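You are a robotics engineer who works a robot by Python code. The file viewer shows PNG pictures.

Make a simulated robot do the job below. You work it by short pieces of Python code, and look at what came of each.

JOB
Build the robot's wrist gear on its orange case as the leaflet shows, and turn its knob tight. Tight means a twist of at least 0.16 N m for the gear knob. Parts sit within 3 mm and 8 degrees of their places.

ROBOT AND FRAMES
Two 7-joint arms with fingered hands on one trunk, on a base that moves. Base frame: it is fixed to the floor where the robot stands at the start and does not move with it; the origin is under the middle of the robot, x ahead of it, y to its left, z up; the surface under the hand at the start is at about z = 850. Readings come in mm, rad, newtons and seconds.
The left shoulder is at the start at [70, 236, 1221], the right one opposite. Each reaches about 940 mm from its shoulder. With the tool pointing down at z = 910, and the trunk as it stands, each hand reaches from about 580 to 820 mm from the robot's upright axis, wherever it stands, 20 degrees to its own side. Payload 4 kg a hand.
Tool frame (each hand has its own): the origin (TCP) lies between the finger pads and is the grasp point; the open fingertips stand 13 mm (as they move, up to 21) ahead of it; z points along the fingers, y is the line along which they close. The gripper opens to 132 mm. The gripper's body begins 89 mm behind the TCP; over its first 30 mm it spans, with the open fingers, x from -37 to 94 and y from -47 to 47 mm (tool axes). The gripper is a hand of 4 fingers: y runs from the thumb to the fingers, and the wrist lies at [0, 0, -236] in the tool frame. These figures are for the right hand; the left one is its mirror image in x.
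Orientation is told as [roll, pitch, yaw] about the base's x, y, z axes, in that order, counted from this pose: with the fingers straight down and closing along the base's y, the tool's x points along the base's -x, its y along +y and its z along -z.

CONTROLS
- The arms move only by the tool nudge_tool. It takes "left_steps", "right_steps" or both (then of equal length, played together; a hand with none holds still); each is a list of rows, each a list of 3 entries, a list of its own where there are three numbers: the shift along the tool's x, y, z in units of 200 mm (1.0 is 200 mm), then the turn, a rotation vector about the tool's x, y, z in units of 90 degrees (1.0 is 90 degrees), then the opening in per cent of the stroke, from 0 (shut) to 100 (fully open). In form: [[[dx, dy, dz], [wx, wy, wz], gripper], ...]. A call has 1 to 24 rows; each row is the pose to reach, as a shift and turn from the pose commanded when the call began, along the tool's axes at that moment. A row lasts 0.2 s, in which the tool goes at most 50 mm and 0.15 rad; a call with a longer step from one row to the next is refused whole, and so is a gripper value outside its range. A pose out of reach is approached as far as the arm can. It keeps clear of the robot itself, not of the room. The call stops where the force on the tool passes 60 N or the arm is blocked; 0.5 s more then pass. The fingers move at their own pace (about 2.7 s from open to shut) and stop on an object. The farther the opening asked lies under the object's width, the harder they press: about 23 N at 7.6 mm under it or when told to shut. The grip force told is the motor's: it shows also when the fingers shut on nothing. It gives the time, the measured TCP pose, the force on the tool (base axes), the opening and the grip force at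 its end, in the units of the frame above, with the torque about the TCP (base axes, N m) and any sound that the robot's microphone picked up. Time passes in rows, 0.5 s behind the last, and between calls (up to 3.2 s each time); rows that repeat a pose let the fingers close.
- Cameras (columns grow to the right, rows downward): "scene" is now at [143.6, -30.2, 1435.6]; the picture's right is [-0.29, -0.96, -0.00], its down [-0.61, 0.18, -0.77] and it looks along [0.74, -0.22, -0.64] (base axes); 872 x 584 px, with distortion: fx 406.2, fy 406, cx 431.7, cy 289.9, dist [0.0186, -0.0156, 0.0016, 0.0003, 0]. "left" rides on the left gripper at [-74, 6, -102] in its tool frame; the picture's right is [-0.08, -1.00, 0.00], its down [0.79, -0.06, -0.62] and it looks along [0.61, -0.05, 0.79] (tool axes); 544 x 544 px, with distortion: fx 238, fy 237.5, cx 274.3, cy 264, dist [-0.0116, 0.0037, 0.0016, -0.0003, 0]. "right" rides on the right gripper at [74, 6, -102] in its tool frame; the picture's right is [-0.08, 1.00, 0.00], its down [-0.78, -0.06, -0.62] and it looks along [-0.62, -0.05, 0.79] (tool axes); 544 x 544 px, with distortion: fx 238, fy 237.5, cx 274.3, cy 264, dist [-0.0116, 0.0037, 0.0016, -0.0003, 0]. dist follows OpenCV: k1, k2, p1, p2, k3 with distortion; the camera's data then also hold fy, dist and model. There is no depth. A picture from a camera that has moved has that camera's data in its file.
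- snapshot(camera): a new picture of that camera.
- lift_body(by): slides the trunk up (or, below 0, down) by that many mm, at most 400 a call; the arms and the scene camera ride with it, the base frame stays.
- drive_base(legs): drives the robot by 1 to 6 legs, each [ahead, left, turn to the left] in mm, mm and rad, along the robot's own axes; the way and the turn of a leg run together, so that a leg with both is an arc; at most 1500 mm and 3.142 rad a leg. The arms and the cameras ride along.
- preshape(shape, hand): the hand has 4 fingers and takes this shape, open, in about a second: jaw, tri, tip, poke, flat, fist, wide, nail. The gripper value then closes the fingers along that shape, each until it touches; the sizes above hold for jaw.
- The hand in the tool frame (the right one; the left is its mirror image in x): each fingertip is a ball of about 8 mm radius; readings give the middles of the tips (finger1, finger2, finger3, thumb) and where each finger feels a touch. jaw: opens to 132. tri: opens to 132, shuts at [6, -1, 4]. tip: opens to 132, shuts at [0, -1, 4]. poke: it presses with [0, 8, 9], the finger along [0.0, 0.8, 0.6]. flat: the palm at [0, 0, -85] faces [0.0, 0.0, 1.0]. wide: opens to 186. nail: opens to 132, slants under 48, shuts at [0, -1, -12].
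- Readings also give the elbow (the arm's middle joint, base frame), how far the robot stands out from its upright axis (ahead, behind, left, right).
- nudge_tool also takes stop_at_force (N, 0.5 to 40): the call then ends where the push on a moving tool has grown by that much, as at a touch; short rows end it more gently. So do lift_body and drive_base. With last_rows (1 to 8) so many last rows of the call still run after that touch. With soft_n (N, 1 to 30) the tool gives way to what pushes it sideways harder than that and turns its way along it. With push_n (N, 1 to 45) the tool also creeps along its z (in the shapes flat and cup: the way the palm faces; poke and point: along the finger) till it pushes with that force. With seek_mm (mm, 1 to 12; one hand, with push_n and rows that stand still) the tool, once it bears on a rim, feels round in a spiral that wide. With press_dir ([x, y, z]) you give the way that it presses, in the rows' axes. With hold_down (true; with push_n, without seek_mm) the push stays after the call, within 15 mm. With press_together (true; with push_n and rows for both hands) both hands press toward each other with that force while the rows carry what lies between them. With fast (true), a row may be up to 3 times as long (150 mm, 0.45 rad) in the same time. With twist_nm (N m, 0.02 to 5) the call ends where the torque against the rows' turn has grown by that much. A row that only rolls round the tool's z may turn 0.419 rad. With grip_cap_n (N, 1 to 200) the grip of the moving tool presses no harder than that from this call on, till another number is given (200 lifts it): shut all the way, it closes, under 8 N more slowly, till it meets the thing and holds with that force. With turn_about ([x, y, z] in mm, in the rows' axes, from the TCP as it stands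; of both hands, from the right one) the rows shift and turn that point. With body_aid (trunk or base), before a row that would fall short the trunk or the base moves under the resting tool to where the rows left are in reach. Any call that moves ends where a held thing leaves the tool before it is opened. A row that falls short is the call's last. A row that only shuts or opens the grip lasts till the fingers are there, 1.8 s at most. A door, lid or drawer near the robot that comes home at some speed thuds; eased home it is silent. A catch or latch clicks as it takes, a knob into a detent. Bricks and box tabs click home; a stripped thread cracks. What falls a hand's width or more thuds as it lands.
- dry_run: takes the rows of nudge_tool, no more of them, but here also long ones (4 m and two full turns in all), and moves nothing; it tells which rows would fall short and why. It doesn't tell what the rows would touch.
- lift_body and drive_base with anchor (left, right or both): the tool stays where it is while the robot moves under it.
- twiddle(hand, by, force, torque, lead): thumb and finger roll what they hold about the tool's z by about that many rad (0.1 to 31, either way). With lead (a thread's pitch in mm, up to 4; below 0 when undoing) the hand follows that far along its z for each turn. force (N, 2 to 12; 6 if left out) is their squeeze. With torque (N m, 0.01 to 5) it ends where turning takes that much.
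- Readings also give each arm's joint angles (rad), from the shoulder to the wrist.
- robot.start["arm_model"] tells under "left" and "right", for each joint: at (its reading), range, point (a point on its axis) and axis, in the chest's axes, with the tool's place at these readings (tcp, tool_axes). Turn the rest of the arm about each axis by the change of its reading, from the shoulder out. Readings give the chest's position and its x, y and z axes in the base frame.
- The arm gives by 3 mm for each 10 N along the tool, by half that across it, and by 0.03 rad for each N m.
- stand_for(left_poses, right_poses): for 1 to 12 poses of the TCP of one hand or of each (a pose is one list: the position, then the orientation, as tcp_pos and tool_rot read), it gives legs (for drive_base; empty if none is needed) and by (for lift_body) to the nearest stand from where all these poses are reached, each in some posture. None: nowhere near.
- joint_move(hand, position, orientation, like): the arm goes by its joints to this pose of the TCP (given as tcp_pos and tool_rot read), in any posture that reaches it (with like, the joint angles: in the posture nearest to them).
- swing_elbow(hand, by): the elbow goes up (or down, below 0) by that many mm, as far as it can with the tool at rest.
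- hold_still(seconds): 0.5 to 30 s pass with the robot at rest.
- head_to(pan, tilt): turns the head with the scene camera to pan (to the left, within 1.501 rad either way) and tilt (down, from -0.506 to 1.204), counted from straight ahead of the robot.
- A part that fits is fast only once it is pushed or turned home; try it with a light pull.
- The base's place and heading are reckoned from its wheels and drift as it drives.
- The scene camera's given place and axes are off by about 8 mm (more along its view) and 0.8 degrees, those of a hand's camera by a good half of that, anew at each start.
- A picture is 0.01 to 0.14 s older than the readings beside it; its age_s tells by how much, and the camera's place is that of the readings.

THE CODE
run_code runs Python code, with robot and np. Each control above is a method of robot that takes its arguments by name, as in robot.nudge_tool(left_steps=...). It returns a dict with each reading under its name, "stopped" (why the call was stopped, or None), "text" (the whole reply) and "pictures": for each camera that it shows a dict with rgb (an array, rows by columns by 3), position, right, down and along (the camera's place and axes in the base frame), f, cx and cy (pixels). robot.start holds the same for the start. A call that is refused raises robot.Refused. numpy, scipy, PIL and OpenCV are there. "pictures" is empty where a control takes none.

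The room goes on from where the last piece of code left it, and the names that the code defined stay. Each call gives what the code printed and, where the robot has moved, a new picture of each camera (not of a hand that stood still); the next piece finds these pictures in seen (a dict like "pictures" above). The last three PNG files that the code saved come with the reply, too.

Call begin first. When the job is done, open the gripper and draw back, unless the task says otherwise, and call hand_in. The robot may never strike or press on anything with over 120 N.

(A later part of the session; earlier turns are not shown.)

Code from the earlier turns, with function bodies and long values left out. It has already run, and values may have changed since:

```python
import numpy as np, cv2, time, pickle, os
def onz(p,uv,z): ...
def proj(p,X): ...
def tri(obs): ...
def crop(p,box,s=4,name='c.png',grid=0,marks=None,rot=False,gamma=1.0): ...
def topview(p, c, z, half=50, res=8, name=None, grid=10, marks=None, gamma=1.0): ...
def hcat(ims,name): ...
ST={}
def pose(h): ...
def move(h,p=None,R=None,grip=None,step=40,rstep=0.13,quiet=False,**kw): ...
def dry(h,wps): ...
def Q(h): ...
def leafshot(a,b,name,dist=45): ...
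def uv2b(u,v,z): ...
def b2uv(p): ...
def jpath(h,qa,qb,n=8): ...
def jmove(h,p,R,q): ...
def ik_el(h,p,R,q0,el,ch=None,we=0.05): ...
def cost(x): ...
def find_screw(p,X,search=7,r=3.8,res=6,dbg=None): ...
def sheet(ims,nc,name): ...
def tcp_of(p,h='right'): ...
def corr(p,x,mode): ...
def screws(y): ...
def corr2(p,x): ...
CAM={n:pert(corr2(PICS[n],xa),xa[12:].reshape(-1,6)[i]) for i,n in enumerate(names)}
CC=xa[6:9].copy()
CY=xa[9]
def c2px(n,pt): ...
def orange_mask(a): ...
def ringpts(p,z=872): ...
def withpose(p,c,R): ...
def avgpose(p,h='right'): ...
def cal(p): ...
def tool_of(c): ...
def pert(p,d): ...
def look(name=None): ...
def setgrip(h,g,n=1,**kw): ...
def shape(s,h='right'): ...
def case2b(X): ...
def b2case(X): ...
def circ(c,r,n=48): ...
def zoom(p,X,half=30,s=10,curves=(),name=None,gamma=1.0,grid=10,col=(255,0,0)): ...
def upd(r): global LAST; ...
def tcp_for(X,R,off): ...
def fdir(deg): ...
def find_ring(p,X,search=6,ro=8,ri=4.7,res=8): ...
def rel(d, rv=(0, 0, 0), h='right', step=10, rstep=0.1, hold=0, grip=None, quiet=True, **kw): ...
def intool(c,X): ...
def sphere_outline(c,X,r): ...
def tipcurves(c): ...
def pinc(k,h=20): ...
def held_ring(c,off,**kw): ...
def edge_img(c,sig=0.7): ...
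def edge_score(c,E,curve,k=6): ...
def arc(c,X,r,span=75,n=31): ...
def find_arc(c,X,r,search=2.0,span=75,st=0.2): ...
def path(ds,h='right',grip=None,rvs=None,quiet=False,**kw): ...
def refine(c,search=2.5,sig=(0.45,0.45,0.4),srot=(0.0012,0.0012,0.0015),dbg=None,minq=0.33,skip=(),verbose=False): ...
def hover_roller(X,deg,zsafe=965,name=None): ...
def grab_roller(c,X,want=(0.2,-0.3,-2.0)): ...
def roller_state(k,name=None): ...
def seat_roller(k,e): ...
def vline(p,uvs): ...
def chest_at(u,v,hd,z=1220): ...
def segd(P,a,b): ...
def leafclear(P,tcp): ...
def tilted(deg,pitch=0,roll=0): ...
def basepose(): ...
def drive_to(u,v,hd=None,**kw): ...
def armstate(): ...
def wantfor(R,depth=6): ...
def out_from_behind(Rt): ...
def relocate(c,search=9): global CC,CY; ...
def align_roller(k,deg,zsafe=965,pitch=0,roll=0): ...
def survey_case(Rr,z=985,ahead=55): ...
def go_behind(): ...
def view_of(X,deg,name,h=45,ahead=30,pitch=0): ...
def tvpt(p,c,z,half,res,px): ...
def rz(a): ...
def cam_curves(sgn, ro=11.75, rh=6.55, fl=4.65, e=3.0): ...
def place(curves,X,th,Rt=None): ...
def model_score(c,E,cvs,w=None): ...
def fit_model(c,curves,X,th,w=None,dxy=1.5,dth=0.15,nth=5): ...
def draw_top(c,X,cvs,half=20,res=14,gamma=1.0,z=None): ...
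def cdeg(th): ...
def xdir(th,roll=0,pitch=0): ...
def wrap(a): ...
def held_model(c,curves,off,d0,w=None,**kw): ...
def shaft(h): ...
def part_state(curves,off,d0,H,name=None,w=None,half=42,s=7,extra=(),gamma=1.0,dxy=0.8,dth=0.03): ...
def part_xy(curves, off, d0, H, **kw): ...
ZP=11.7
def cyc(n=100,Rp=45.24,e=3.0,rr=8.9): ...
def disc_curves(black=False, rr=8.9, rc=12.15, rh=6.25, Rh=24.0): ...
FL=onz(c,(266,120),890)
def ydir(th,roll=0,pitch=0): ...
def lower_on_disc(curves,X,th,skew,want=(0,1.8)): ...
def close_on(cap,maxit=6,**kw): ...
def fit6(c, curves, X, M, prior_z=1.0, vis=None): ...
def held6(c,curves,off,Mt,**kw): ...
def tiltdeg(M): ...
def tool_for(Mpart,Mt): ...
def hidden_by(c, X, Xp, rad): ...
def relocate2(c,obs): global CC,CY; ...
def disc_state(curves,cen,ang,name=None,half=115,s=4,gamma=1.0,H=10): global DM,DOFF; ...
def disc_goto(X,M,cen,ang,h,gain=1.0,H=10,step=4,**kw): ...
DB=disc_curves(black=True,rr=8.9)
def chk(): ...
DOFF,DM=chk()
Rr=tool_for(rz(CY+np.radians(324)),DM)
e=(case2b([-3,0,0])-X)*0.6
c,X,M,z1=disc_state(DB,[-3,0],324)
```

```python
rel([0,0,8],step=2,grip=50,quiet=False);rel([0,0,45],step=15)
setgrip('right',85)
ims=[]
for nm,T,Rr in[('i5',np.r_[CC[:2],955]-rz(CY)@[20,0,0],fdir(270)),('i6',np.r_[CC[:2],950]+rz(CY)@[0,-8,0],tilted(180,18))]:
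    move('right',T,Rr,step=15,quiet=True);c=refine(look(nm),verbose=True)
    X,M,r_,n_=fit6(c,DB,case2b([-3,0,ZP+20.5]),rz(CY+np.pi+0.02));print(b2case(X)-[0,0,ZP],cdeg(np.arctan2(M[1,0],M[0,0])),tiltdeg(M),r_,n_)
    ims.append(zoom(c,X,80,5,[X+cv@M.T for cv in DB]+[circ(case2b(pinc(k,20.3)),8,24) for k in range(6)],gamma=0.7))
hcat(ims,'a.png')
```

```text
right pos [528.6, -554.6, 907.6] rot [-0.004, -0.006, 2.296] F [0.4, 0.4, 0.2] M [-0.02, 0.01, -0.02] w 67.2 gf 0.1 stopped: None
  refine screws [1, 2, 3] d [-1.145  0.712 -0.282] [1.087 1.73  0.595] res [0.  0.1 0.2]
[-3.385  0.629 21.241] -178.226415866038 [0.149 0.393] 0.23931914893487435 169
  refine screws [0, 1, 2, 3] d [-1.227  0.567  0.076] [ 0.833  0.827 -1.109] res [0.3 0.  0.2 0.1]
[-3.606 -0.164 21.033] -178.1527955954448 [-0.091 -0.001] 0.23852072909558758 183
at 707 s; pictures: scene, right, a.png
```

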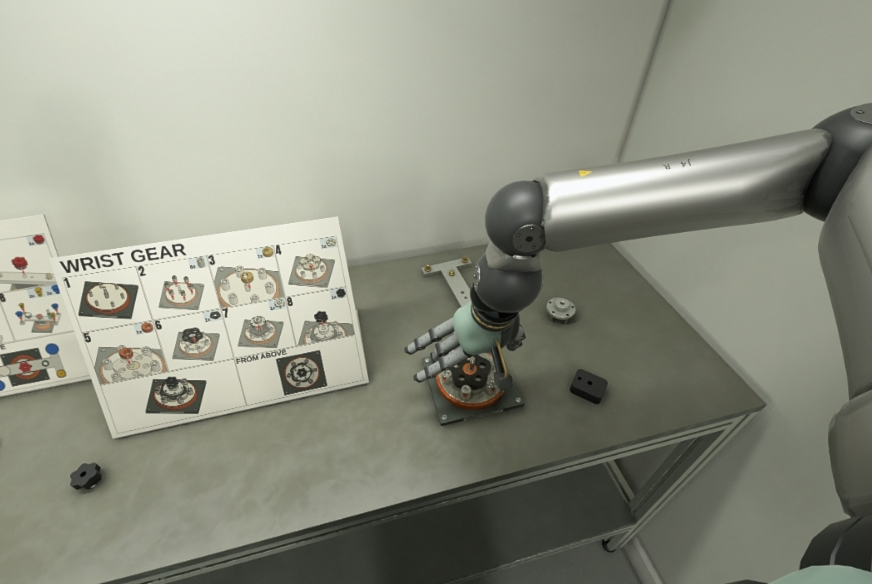

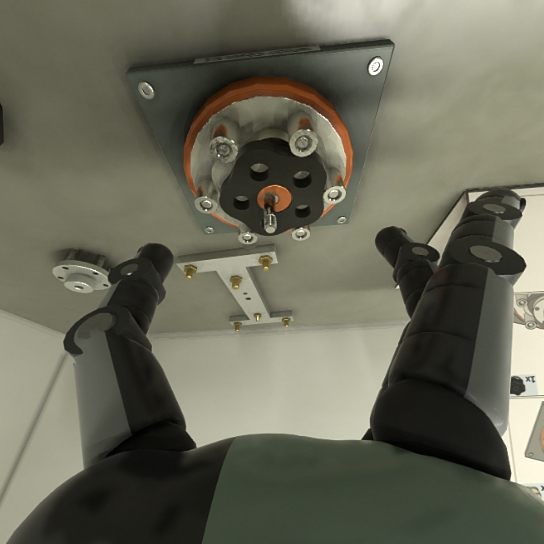

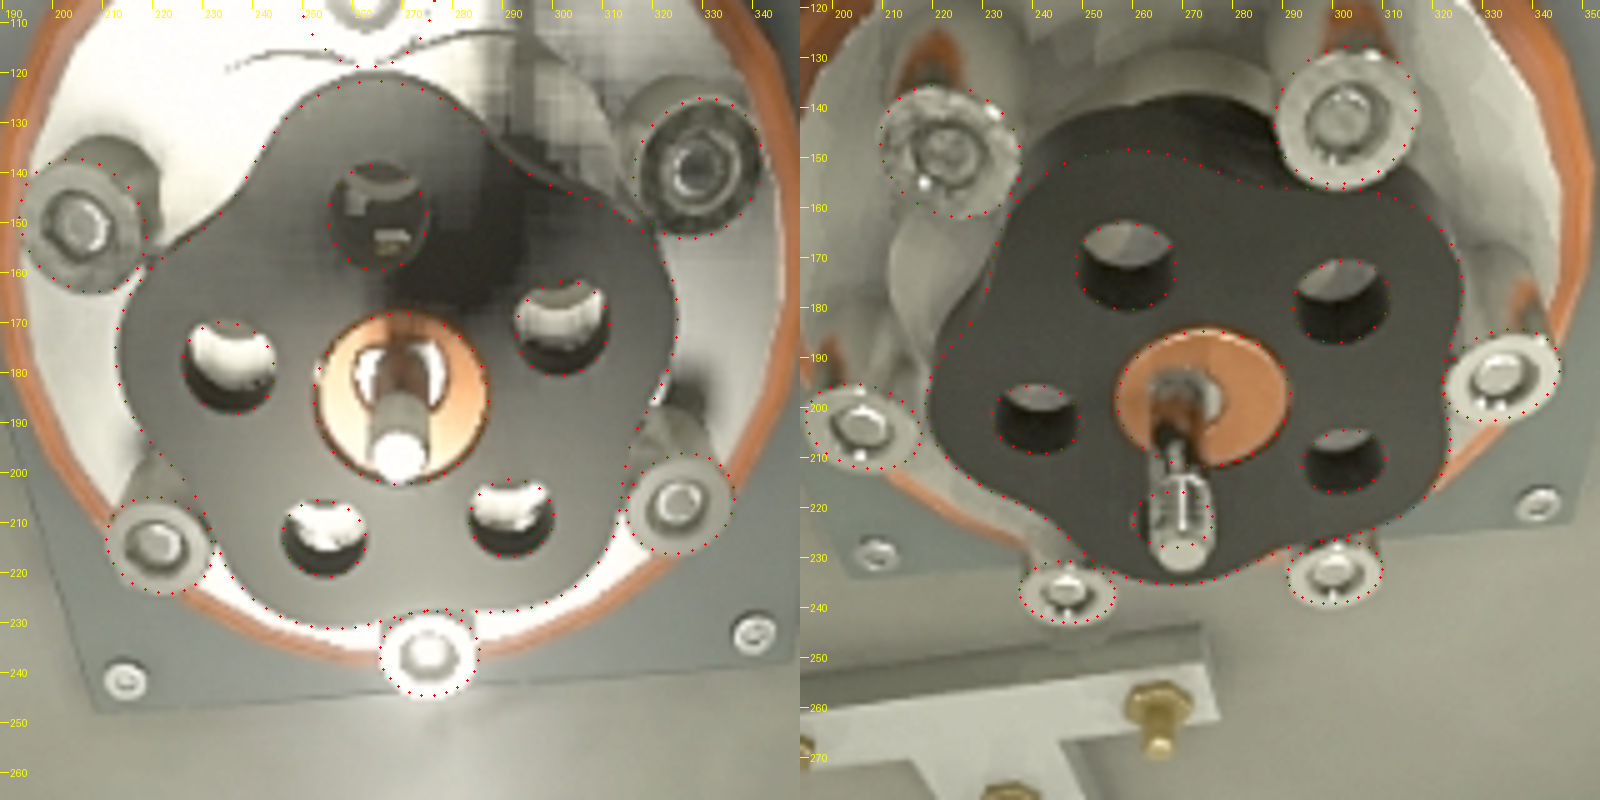

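```python
import inspect
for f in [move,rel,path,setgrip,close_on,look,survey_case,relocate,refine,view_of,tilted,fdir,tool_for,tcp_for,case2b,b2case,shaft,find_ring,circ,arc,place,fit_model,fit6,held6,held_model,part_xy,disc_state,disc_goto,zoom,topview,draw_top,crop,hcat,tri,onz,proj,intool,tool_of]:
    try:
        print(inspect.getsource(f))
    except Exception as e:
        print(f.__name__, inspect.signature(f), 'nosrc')
print(pose('right'), CC, CY, FL)
```

```text
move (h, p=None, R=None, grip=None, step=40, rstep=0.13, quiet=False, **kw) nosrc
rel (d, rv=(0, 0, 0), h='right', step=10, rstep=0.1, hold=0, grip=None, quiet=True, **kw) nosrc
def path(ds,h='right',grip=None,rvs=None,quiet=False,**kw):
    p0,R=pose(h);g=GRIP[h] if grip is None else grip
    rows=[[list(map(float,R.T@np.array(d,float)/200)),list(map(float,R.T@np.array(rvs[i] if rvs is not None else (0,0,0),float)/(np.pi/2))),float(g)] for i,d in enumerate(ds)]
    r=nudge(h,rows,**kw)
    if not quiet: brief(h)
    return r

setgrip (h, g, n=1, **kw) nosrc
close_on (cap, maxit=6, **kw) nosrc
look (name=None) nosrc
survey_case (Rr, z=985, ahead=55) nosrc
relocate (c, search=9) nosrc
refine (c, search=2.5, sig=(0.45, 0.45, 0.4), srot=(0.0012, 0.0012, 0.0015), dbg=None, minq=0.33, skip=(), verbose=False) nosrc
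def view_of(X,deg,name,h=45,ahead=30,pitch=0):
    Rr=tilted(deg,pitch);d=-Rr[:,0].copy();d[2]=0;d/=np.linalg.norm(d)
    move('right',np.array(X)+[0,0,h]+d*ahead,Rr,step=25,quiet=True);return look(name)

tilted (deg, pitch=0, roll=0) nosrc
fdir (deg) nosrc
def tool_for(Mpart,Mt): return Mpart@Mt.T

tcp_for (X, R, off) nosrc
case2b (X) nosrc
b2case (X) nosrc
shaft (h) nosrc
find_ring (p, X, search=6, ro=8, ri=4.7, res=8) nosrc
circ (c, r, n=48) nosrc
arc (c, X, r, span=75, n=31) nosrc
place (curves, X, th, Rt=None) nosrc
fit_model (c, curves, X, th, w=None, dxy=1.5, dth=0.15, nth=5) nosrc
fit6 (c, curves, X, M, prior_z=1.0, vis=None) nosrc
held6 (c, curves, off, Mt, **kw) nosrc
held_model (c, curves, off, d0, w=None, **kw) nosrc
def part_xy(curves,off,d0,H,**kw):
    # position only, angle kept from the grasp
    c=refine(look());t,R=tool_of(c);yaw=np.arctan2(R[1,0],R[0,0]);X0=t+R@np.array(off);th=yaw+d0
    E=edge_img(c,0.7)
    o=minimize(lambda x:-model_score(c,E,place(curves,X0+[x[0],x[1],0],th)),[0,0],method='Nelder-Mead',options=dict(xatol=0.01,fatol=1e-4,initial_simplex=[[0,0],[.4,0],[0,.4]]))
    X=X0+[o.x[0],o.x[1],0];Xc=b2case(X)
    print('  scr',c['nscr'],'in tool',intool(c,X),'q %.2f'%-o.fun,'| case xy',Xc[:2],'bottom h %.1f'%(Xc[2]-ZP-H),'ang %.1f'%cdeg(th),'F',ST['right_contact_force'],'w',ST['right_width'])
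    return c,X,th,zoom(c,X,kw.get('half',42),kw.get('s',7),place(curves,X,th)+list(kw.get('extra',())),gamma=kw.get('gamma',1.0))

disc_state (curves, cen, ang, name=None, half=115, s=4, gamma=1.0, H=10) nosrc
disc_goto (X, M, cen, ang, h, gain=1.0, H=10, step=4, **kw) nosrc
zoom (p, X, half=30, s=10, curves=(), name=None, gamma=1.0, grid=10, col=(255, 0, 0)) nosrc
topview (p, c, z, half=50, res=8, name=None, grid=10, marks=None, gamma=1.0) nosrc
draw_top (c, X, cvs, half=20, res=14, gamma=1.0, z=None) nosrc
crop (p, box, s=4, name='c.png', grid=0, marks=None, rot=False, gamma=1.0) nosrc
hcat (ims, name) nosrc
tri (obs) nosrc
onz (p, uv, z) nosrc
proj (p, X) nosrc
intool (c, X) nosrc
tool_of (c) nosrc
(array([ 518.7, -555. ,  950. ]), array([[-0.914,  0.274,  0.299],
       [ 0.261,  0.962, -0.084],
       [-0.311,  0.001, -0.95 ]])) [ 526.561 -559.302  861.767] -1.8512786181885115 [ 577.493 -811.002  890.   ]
at 707 s; pictures: none, as the robot has not moved
```

```python
import glob,re
fs=['helpers.py']+sorted(glob.glob('h[0-9]*.py'),key=lambda s:int(re.findall(r'\d+',s)[0]))
txt=''
for f in fs:
    txt+='# '+f+'\n'+open(f).read()+'\n'
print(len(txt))
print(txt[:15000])
```

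```text
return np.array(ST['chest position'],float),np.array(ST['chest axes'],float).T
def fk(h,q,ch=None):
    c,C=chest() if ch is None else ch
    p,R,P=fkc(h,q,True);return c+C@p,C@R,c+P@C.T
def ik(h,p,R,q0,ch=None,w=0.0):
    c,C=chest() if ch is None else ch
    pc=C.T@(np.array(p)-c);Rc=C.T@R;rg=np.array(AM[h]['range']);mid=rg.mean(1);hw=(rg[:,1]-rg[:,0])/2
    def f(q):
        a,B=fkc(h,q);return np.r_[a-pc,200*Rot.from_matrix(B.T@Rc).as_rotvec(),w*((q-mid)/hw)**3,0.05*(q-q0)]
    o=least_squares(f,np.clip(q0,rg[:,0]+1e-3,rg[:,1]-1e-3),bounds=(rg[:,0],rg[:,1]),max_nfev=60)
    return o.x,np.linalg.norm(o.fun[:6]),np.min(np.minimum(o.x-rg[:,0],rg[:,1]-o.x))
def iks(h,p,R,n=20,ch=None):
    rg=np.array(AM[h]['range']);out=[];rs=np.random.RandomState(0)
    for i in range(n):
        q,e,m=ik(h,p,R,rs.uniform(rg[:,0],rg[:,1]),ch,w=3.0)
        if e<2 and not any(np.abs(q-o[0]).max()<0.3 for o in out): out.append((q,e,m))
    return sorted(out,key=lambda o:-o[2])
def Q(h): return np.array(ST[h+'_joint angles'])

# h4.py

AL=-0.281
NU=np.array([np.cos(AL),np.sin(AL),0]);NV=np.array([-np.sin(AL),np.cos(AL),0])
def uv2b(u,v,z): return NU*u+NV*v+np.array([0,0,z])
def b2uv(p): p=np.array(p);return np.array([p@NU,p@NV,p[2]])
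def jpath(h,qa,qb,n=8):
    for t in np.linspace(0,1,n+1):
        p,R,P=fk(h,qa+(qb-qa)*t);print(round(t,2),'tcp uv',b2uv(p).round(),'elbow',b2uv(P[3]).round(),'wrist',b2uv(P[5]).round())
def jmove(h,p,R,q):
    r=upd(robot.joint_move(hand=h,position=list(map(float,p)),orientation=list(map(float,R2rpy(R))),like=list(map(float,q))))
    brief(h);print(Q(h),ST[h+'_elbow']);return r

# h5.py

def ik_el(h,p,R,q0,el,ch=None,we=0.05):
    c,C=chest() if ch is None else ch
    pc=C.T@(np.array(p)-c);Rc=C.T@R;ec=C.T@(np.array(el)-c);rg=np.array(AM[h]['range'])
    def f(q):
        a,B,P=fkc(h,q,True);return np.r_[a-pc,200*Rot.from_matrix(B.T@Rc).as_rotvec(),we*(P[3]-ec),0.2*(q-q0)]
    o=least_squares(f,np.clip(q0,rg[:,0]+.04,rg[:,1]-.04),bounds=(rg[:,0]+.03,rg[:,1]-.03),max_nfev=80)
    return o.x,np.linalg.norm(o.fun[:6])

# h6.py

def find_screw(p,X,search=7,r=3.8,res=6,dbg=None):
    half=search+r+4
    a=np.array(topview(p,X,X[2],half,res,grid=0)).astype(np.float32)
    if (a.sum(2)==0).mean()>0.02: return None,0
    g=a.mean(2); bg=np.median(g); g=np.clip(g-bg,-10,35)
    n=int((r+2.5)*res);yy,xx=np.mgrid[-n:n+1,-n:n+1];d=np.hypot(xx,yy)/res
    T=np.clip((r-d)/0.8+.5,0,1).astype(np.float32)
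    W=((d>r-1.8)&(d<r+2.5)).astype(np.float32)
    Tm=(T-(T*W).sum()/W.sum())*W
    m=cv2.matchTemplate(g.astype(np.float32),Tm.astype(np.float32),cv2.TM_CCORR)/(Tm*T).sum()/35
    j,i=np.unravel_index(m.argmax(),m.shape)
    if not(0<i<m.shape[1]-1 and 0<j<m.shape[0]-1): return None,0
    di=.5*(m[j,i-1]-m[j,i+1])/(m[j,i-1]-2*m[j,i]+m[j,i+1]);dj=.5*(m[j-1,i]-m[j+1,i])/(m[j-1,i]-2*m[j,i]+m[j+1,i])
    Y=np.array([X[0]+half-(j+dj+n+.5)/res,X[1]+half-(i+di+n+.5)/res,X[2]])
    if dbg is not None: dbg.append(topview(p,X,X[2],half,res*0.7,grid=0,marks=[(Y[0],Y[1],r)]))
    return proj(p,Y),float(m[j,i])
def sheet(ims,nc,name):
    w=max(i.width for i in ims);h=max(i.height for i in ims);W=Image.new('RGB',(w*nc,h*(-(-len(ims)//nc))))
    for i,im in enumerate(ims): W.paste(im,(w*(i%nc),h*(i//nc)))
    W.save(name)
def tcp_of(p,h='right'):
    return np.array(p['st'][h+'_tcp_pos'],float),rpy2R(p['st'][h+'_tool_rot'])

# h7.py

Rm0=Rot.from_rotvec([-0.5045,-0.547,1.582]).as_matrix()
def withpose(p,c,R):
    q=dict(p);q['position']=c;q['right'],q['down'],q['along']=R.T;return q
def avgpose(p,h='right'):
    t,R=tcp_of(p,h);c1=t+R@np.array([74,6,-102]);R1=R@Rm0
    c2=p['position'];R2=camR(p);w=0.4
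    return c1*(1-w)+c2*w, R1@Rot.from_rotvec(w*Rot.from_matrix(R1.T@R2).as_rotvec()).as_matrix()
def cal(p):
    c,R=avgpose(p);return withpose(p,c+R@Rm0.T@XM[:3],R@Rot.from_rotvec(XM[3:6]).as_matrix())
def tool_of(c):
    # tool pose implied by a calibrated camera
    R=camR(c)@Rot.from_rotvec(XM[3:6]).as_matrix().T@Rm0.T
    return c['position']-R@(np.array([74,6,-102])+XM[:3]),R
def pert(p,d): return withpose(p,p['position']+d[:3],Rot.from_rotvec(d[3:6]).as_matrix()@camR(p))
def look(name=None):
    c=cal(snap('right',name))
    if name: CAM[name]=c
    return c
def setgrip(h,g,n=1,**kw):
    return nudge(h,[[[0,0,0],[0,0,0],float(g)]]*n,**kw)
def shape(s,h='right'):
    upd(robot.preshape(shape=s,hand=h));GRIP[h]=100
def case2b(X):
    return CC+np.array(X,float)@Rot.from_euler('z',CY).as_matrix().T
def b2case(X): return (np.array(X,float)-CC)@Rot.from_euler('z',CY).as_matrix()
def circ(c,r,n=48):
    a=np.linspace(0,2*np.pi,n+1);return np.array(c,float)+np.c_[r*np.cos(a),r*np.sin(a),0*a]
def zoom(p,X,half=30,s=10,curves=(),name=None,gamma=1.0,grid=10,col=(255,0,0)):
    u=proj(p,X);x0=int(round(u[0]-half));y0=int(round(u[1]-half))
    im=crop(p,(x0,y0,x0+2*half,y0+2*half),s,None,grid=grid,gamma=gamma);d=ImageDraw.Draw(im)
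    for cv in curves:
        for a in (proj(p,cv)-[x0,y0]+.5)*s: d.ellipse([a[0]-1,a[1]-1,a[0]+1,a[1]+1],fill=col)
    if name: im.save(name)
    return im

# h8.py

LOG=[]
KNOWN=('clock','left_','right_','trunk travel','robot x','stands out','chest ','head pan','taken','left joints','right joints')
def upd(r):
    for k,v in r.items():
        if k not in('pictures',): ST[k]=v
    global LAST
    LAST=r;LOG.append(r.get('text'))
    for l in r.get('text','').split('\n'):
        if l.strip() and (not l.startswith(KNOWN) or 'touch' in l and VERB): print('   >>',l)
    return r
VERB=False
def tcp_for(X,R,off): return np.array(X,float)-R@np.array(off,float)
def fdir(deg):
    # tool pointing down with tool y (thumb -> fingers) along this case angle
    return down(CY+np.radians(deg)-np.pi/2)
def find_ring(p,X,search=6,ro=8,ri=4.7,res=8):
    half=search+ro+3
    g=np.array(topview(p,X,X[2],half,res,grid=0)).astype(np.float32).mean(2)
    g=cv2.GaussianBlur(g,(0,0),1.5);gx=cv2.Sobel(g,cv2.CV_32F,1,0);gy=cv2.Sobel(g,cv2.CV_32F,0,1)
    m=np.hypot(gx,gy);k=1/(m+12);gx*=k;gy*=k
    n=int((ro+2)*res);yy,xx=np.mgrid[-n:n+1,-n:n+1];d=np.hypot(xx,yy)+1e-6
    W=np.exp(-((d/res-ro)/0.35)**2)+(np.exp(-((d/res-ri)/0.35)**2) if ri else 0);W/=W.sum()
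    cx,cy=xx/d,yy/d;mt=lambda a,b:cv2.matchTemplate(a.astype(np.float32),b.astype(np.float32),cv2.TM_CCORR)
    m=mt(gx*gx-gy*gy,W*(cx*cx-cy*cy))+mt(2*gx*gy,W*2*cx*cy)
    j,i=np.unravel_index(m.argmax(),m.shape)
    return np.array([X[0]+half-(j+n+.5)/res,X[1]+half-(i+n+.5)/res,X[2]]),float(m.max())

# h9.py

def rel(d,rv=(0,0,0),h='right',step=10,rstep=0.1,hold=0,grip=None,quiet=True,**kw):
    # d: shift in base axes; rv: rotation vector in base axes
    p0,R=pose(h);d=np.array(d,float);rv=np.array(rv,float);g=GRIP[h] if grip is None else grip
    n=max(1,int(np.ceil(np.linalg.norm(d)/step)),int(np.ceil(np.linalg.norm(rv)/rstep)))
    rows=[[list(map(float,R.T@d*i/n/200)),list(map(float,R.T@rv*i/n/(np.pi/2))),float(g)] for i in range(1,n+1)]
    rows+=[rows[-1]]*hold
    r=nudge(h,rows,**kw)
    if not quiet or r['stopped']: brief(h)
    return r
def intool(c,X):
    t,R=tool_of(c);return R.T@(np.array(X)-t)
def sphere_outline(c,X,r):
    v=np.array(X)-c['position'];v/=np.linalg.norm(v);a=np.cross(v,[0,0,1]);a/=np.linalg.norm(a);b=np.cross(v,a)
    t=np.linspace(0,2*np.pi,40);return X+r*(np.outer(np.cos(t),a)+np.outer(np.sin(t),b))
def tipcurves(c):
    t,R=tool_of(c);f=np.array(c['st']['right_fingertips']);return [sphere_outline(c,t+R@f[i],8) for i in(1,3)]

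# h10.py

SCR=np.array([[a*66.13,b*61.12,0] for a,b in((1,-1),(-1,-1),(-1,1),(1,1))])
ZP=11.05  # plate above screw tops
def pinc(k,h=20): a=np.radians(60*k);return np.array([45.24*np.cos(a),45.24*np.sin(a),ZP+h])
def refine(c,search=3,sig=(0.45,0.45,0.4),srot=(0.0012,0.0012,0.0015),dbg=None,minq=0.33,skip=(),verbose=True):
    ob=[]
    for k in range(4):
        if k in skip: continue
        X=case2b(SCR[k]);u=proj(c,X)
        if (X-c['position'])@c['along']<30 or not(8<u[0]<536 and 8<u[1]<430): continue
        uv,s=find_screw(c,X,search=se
at 707 s; pictures: none, as the robot has not moved
```

```python
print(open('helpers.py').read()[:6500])
ims=[zoom(CAM[n],FL,70,5) for n in('g0','g2')]
hcat(ims,'a.png')
print([ (n,CAM[n]['position'].round()) for n in('g0','g2')], b2uv(FL))
```

```text
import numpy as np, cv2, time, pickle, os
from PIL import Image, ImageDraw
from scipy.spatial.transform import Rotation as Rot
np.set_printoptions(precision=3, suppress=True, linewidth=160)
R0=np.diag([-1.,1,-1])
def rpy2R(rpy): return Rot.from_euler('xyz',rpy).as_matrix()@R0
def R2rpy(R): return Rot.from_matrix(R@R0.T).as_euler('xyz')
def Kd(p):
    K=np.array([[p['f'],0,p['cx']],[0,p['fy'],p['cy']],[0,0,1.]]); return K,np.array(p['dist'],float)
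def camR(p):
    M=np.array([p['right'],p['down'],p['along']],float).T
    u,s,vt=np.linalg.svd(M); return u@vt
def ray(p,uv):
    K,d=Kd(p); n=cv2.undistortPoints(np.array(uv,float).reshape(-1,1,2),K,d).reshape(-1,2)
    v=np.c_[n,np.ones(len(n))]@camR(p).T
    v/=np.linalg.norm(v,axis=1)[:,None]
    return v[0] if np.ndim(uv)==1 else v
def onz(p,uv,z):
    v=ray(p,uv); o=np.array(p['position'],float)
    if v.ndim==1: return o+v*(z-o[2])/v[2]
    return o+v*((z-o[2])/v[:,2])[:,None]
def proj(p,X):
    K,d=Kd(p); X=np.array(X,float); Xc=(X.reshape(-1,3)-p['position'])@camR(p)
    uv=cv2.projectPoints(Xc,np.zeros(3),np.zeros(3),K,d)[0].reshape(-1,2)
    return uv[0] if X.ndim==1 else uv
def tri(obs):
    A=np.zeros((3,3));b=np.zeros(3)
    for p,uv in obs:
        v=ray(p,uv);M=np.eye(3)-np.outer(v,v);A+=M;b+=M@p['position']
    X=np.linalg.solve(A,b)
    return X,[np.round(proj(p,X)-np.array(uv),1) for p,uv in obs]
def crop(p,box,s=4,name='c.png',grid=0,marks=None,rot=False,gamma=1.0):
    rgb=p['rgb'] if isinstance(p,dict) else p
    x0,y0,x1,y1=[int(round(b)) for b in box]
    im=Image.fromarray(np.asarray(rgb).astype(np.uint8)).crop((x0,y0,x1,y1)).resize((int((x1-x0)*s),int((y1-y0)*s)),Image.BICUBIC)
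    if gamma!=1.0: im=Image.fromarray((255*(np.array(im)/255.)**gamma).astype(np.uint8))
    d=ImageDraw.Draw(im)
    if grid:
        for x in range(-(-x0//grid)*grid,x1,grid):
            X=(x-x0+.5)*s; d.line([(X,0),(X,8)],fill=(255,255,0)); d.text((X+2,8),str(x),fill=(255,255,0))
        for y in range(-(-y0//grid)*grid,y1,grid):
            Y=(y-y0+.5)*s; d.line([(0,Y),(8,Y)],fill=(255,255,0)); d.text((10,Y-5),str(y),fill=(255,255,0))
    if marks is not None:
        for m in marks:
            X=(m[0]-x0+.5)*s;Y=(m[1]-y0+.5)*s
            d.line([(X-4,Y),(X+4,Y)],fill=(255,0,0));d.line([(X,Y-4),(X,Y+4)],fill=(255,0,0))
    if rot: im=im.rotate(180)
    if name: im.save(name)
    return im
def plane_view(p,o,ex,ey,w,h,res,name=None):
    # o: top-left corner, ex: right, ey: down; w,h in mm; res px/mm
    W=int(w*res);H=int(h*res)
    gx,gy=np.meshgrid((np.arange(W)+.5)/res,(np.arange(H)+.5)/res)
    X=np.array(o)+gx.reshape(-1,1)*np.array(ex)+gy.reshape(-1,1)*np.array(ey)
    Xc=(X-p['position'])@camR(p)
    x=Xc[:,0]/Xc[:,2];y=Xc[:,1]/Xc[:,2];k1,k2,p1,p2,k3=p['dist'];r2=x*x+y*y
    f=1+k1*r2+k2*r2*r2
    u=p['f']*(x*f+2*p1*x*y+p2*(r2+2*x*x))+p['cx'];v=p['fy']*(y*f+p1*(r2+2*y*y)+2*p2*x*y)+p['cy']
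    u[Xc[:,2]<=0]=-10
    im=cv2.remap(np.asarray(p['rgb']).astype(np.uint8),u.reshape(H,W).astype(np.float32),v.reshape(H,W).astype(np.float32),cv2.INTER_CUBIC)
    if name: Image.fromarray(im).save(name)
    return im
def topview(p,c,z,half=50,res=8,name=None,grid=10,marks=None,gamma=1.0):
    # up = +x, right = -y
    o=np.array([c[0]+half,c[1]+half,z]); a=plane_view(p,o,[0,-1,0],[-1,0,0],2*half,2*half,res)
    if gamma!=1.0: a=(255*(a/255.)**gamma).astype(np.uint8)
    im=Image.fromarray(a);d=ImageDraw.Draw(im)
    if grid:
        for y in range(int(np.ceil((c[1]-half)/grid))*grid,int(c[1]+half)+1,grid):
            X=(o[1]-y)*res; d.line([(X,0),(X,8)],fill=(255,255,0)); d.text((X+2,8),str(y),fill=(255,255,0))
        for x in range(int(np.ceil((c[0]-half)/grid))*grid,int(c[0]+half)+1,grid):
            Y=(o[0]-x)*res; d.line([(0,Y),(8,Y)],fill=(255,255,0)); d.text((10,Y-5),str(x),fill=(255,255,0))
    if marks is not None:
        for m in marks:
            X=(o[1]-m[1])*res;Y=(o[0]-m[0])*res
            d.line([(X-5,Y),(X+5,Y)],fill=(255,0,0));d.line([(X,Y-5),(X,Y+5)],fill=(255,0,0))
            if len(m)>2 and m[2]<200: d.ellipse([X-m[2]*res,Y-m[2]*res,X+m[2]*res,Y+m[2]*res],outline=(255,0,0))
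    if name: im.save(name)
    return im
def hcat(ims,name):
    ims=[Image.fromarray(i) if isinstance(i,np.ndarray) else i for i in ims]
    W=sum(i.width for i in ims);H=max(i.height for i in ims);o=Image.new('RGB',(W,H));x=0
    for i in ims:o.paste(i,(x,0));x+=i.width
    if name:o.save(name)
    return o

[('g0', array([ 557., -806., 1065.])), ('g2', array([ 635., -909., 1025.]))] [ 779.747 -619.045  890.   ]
at 707 s; pictures: a.png
```

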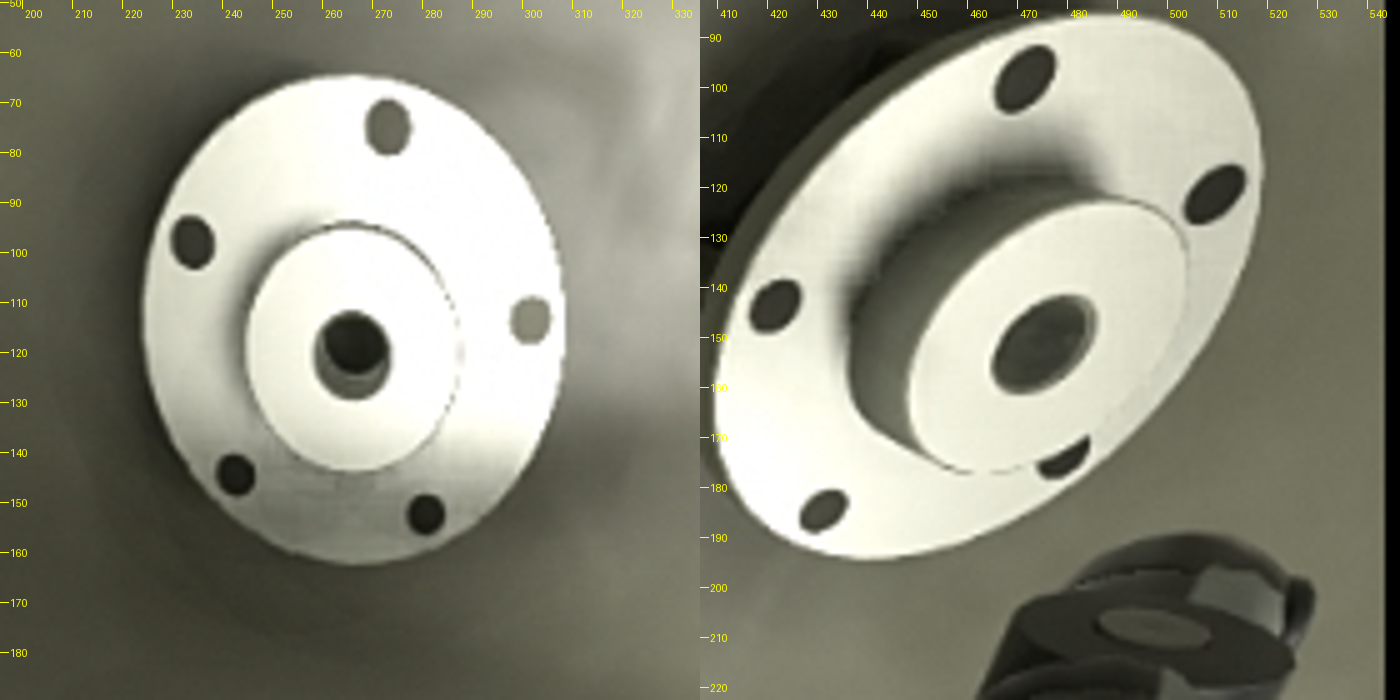

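```python
ok,dbg=survey_case(fdir(210))
print(ok,CC,CY); armstate()
for dg in (150,180,210,240):
    print(dg); dry('right',[(FL+[0,0,95],fdir(dg)),(FL+[0,0,-3],fdir(dg))])
```

```text
relocate [1, 2, 3] shift [ 0.456 -1.304] dyaw -0.0002 dz 0.25 res [ 0.  -0.  -0.1 -0.1  0.1  0. ]
  relocate [1, 2, 3] shift [ 0.4   -0.078] dyaw 0.0014 dz -0.19 res [-0.  -0.   0.1  0.1 -0.1 -0. ]
True [ 527.217 -560.644  861.767] -1.8507860293476255
  q [ 1.902  0.663 -2.079  1.684 -1.241  0.225  0.616] elbow [ 521. -585. 1372.] tcp [ 696.2 -372.   972.4] leaf clearance 171 chest z 1288.4
150
180
210
240
at 709 s; pictures: scene, right
```

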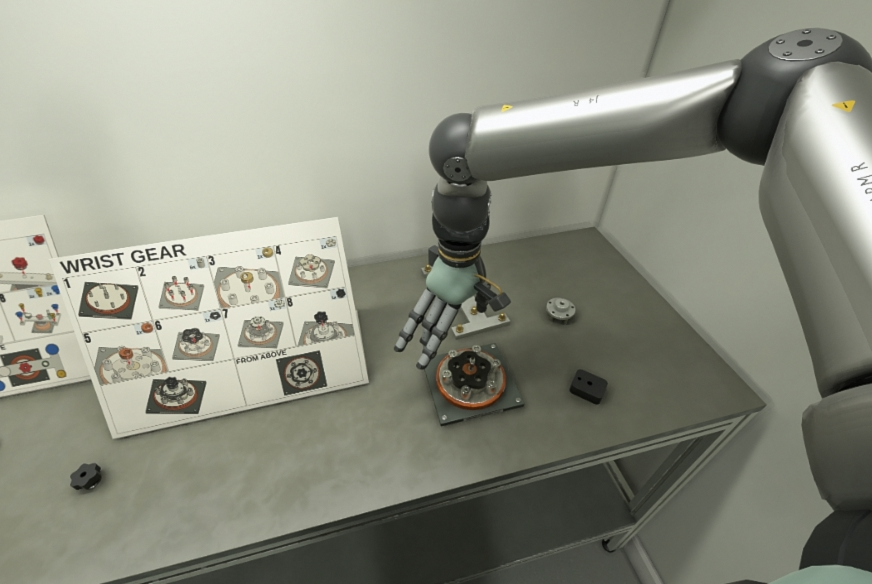

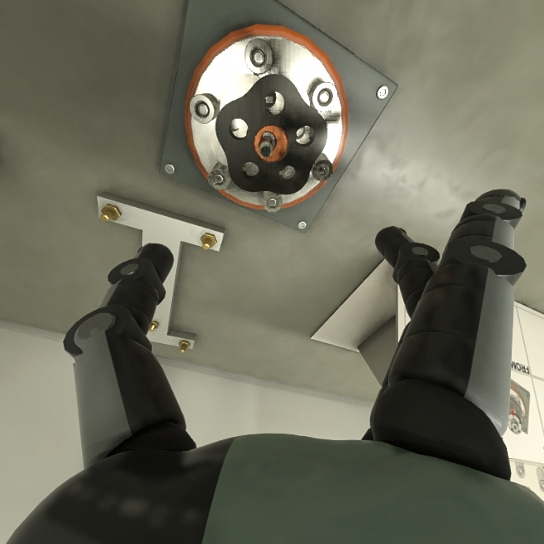

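```python
print(dry('right',[(FL+[0,0,95],fdir(210)),(FL+[0,0,-3],fdir(210))]))
move('right',uv2b(740,-510,985),fdir(210),step=30,quiet=True);armstate()
c=view_of(uv2b(768,-630,890),210,'fl0',h=70,ahead=30);armstate()
```

```text
{'stopped': None, 'text': 'every row is in reach\nright fingertips at the last pose, as now bent (base frame): [[533.0, -721.0, 896.0], [563.0, -749.0, 882.0], [576.0, -705.0, 900.0], [595.0, -875.0, 885.0]]', 'every row is in reach': '', 'right fingertips at the last pose, as now bent (base frame)': [[533.0, -721.0, 896.0], [563.0, -749.0, 882.0], [576.0, -705.0, 900.0], [595.0, -875.0, 885.0]], 'pictures': {}}
  q [ 1.972  0.815 -2.203  1.459 -1.272  0.305  0.227] elbow [ 488. -634. 1368.] tcp [ 741.5 -510.3  986.3] leaf clearance 295 chest z 1286.2
  q [ 1.838  0.773 -2.26   1.009 -1.232  0.419 -0.134] elbow [ 507. -622. 1341.] tcp [ 794.2 -612.4  960.2] leaf clearance 395 chest z 1289.9
at 713 s; pictures: scene, right
```

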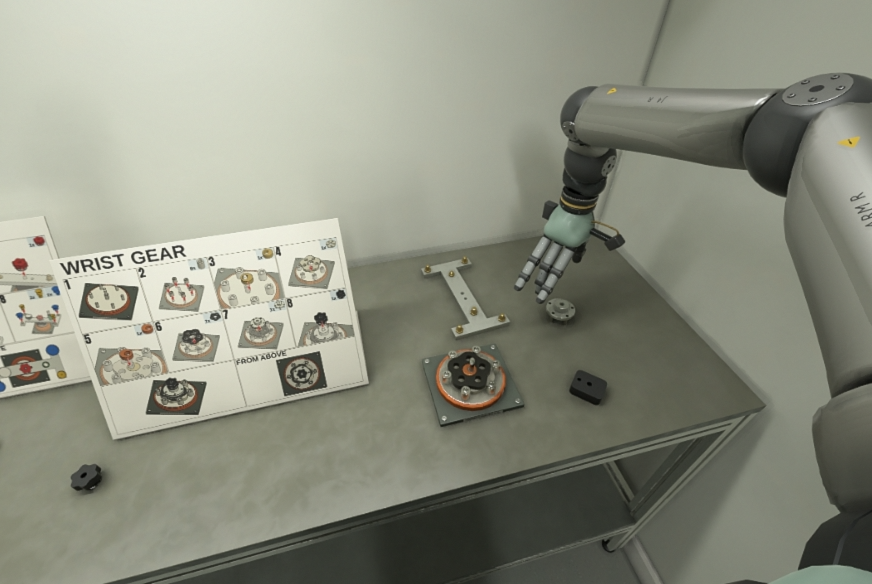

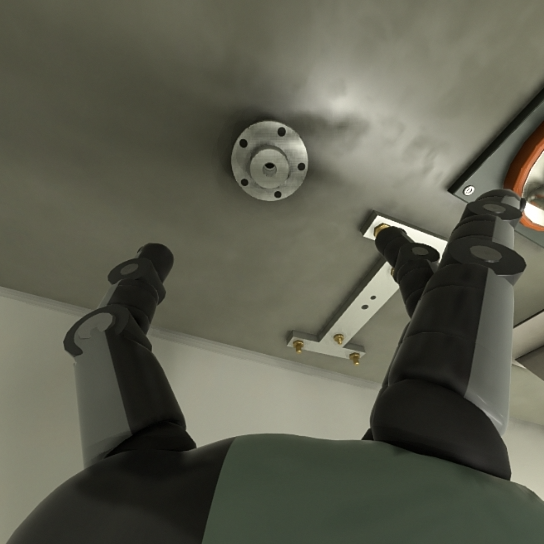

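```python
F0=onz(CAM['fl0'],[269.5,165.5],888);print(F0,b2uv(F0))
c1=view_of(F0,210,'fl1',h=35,ahead=55)
c2=view_of(F0,210,'fl2',h=35,ahead=-50)
ims=[zoom(CAM[n],F0-[0,0,10],65,5) for n in('fl0','fl1','fl2')]
hcat(ims,'a.png')
```

```text
[ 567.897 -815.095  888.   ] [ 771.663 -625.639  888.   ]
at 715 s; pictures: scene, right, a.png
```

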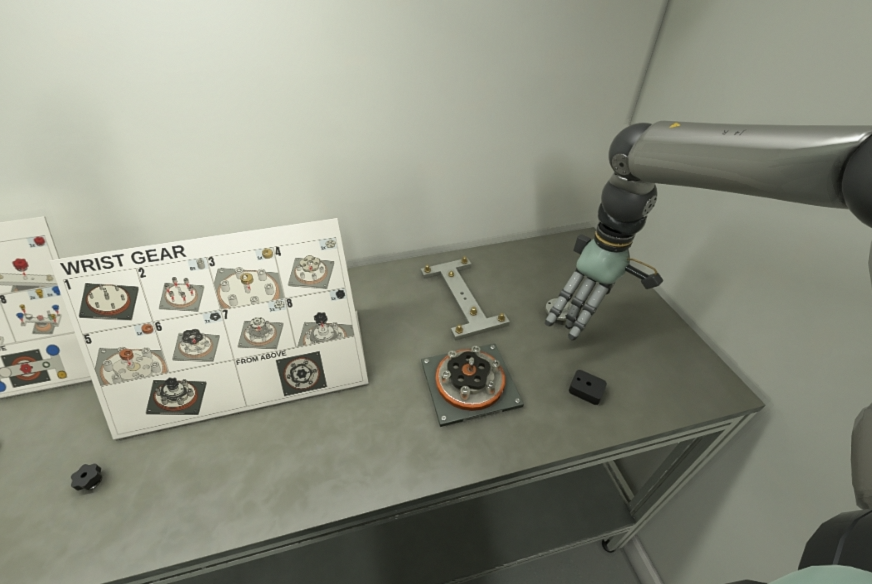

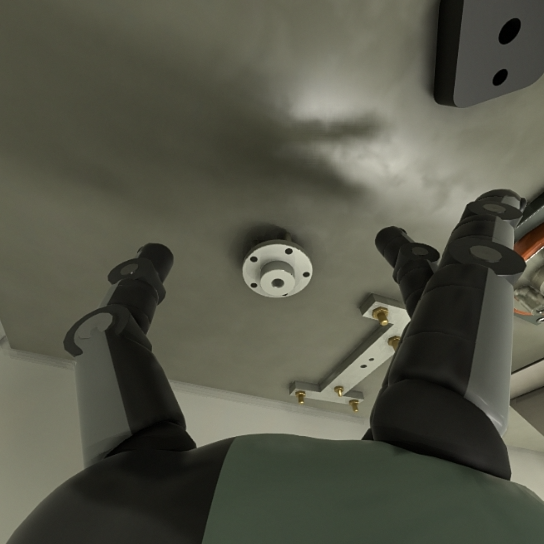

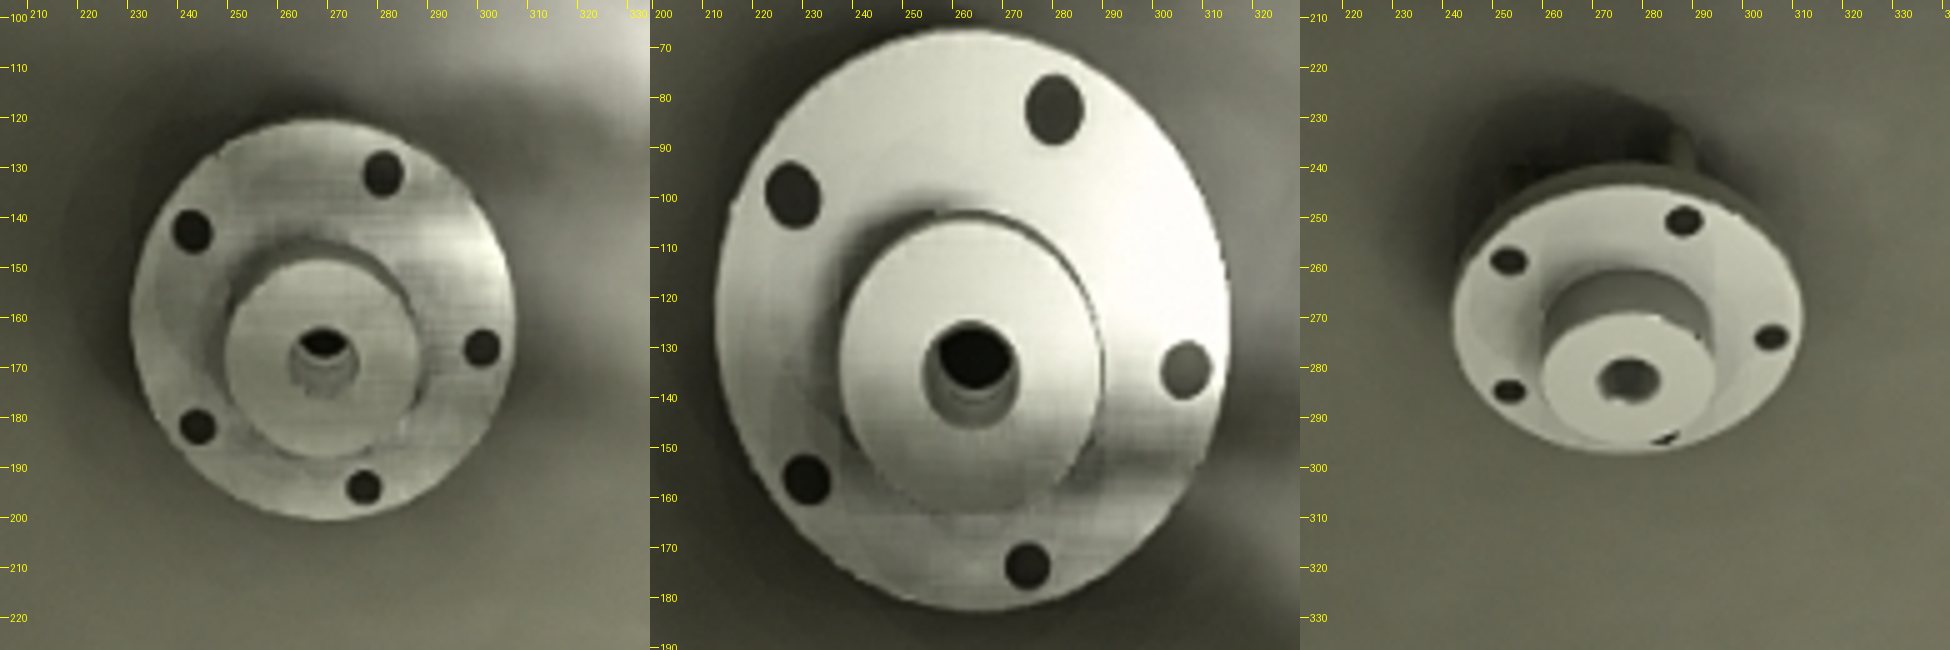

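```python
def px(o,x0,y0,X,Y): return (x0+(X-o)/5-.5,y0+Y/5-.5)
P0={k:px(0,205,97,*v) for k,v in dict(A=(383,174),B=(193,231),C=(198,427),D=(364,488),E=(482,348),H=(324,364)).items()}
P1={k:px(650,200,61,*v) for k,v in dict(A=(1054,109),B=(792,195),C=(807,480),D=(1027,566),E=(1186,370),H=(971,375)).items()}
P2={k:px(1300,212,207,*v) for k,v in dict(A=(1684,221),B=(1509,261),C=(1509,391),E=(1771,337),H=(1629,381)).items()}
T={}
for k in 'ABCDEH':
    ob=[(CAM[n],P[k]) for n,P in(('fl0',P0),('fl1',P1),('fl2',P2)) if k in P]
    T[k],res=tri(ob);print(k,T[k],res)
cen=np.mean([T[k] for k in 'ABCDE'],0);print(cen)
for k in 'ABCDE':
    d=T[k]-cen;print(k,np.linalg.norm(d[:2]),cdeg(np.arctan2(d[1],d[0])))
# radii
for n in('fl0','fl1','fl2'):
    c=CAM[n];E=edge_img(c,0.7)
    P={'fl0':P0,'fl1':P1,'fl2':P2}[n]
    Hh=onz(c,P['H'],T['H'][2]);Cc=np.r_[Hh[:2],cen[2]]
    for nm,X,rs in(('plate',Cc,np.arange(26,33,.1)),('hub',Hh,np.arange(11,16,.1)),('hole',Hh,np.arange(3.5,6.5,.1)),('dot',onz(c,P['A'],cen[2]),np.arange(2,4,.1))):
        s=[edge_score(c,E,circ(X,r)) for r in rs];print(n,nm,'%.1f %.2f'%(rs[np.argmax(s)],max(s)),end=' | ')
    print()
zoom(CAM['fl2'],cen,45,12,gamma=0.55,name='a.png')
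```

```text
A [ 547.361 -810.192  875.133] [array([-0.1,  0.2]), array([ 0.6, -0.3]), array([-0.3, -0. ])]
B [ 558.965 -835.996  875.478] [array([-0.2,  0.4]), array([ 0.7, -0.5]), array([-0.2, -0. ])]
C [ 587.304 -832.932  875.142] [array([-0.1,  0.2]), array([ 0.4, -0.3]), array([-0.2,  0. ])]
D [ 594.029 -805.139  872.304] [array([-0.2, -0. ]), array([0.3, 0. ])]
E [ 568.33  -791.11   875.102] [array([-0.1,  0.2]), array([ 0.4, -0.3]), array([-0.2, -0.1])]
H [ 570.916 -814.992  887.107] [array([-0.2,  0.1]), array([ 0.7, -0.2]), array([-0.3, -0. ])]
[ 571.198 -815.074  874.632]
A 24.33187714660745 -85.53175779521206
B 24.235377389705533 -14.271455742478537
C 24.04821504524301 58.08928247192901
D 24.898648580809745 129.55787804873523
E 24.13449027299692 -157.13444974630488
fl0 plate 29.0 1.75 | fl0 hub 13.8 1.28 | fl0 hole 5.0 1.37 | fl0 dot 2.9 2.11 | 
fl1 plate 28.9 1.96 | fl1 hub 13.6 1.42 | fl1 hole 5.1 1.98 | fl1 dot 2.9 2.46 | 
fl2 plate 29.0 1.84 | fl2 hub 13.7 1.33 | fl2 hole 4.7 2.08 | fl2 dot 2.7 2.33 |
at 715 s; pictures: a.png
```

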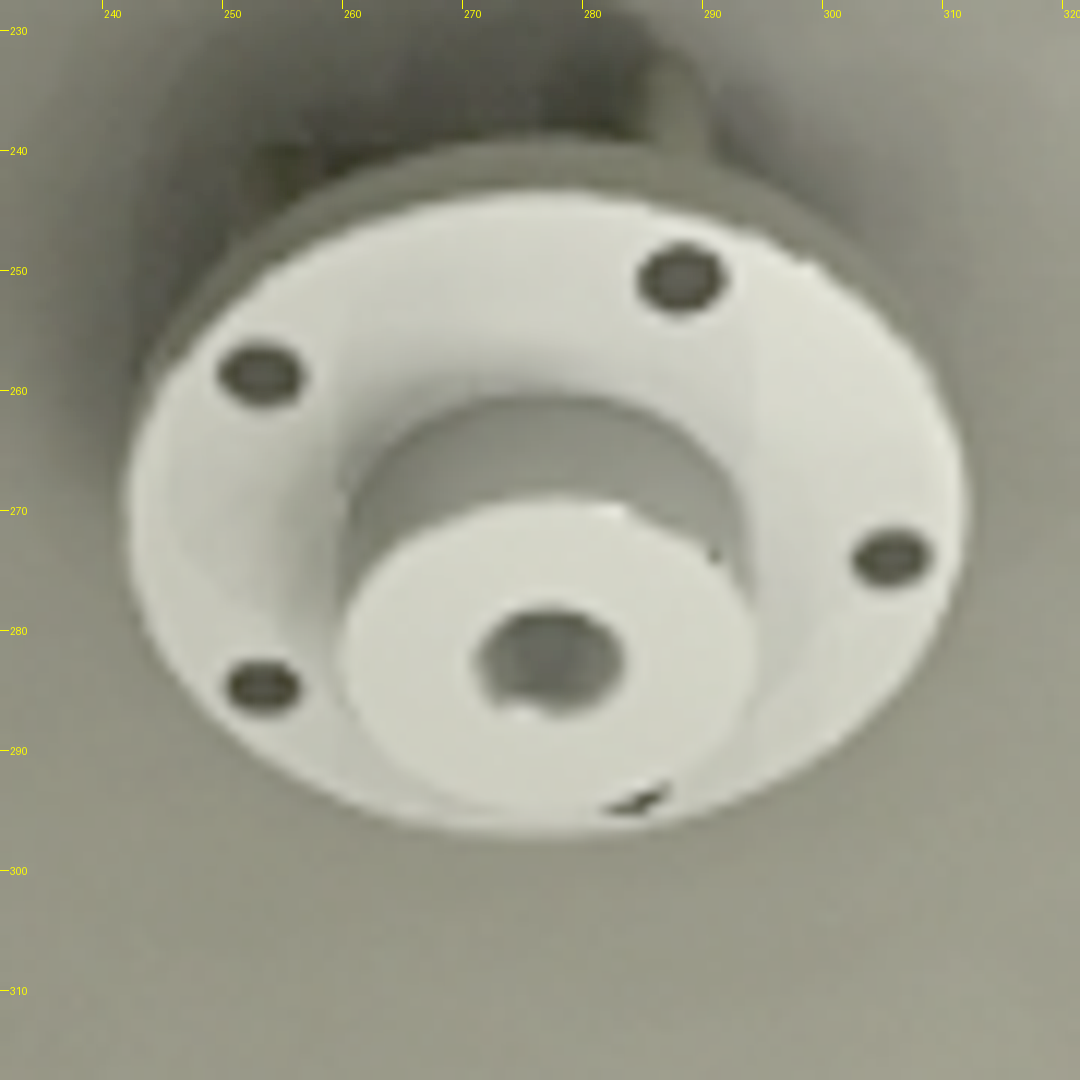

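```python
src='''
def flange_curves():
    cv=[circ([0,0,0],29,72)[:-1],circ([0,0,12],13.7,40)[:-1],circ([0,0,12],4.9,20)[:-1]]
    for k in range(5):
        a=np.radians(72*k);cv.append(circ([24.1*np.cos(a),24.1*np.sin(a),0],2.9,16)[:-1])
    return cv
FC=flange_curves()
def fl_vis(c,X):
    t,R=tool_of(c);f=np.array(c['st']['right_fingertips']);o=c['position']
    def vis(P,uv):
        ok=np.ones(len(P),bool);v=P-o;L=np.linalg.norm(v,axis=1);v=v/L[:,None]
        low=P[:,2]<X[2]+6
        for dz in(3,6,9,12):
            q=onz(c,uv,X[2]+dz);ok&=~(low&(np.linalg.norm(q[:,:2]-X[:2],axis=1)<14.7))
        for i,sg in((1,1),(3,-1)):
            for s in(0,6,12,18,24):
                B=t+R@(f[i]+[0,sg*s*0.7,-s*0.7]);d=(B-o)@v.T
                ok&=~((np.linalg.norm(o+v*d[:,None]-B,axis=1)<9.5)&(d<L+6))
        return ok
    return vis
def fl_fit(c,X,M,prior_z=0.5):
    return fit6(c,FC,X,M,prior_z=prior_z,vis=fl_vis(c,np.array(X)))
'''
open('h26.py','w').write(src);exec(src)
FX=np.r_[cen[:2],875.2];FM=rz(CY+np.radians(58.1+216))
for n in('fl0','fl1','fl2'):
    X,M,r_,n_=fl_fit(CAM[n],FX,FM);print(n,X,cdeg(np.arctan2(M[1,0],M[0,0])),tiltdeg(M),r_,n_)
Rg=fdir(184.1)
move('right',FX+[0,0,60],Rg,step=20,quiet=True,grip=42)
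move('right',tcp_for(FX+[0,0,30],Rg,[0,-1,4]),Rg,step=10,quiet=True)
setgrip('right',42,3)
c=look('fl3');X,th,s=fit_model(c,FC,FX,CY+np.radians(274.1),dxy=1.5,dth=0.02);X,M,r_,n_=fl_fit(c,X,rz(th))
print(X,cdeg(np.arctan2(M[1,0],M[0,0])),tiltdeg(M),r_,n_,'in tool',intool(c,X),ST['right_fingertips'],ST['right_width'])
zoom(c,X,70,7,[X+cv@M.T for cv in FC]+tipcurves(c),name='a.png');armstate()
```

```text
fl0 [ 570.785 -815.048  875.227] -85.70088284764279 [-0.153  0.084] 0.12397866993412274 212
fl1 [ 571.36  -815.361  874.754] -85.57967575505256 [-0.215 -0.437] 0.1746412166361796 209
fl2 [ 571.36  -814.739  874.698] -85.51831918758626 [-0.054 -0.04 ] 0.11530926593770749 194
[ 570.443 -815.497  874.251] -85.58694481272175 [-0.209 -0.002] 0.20161616689696038 204 in tool [ 0.472 -1.961 34.644] [[22.4, 100.8, -11.2], [0.1, 35.3, 5.0], [-22.7, 102.1, -11.6], [-0.1, -38.6, 4.2]] 55.1
  q [ 1.702  0.862 -2.103  1.058 -1.222  0.278  0.291] elbow [ 496. -645. 1308.] tcp [ 774.  -623.   908.8] leaf clearance 406 chest z 1289.7
at 718 s; pictures: scene, right, a.png
```

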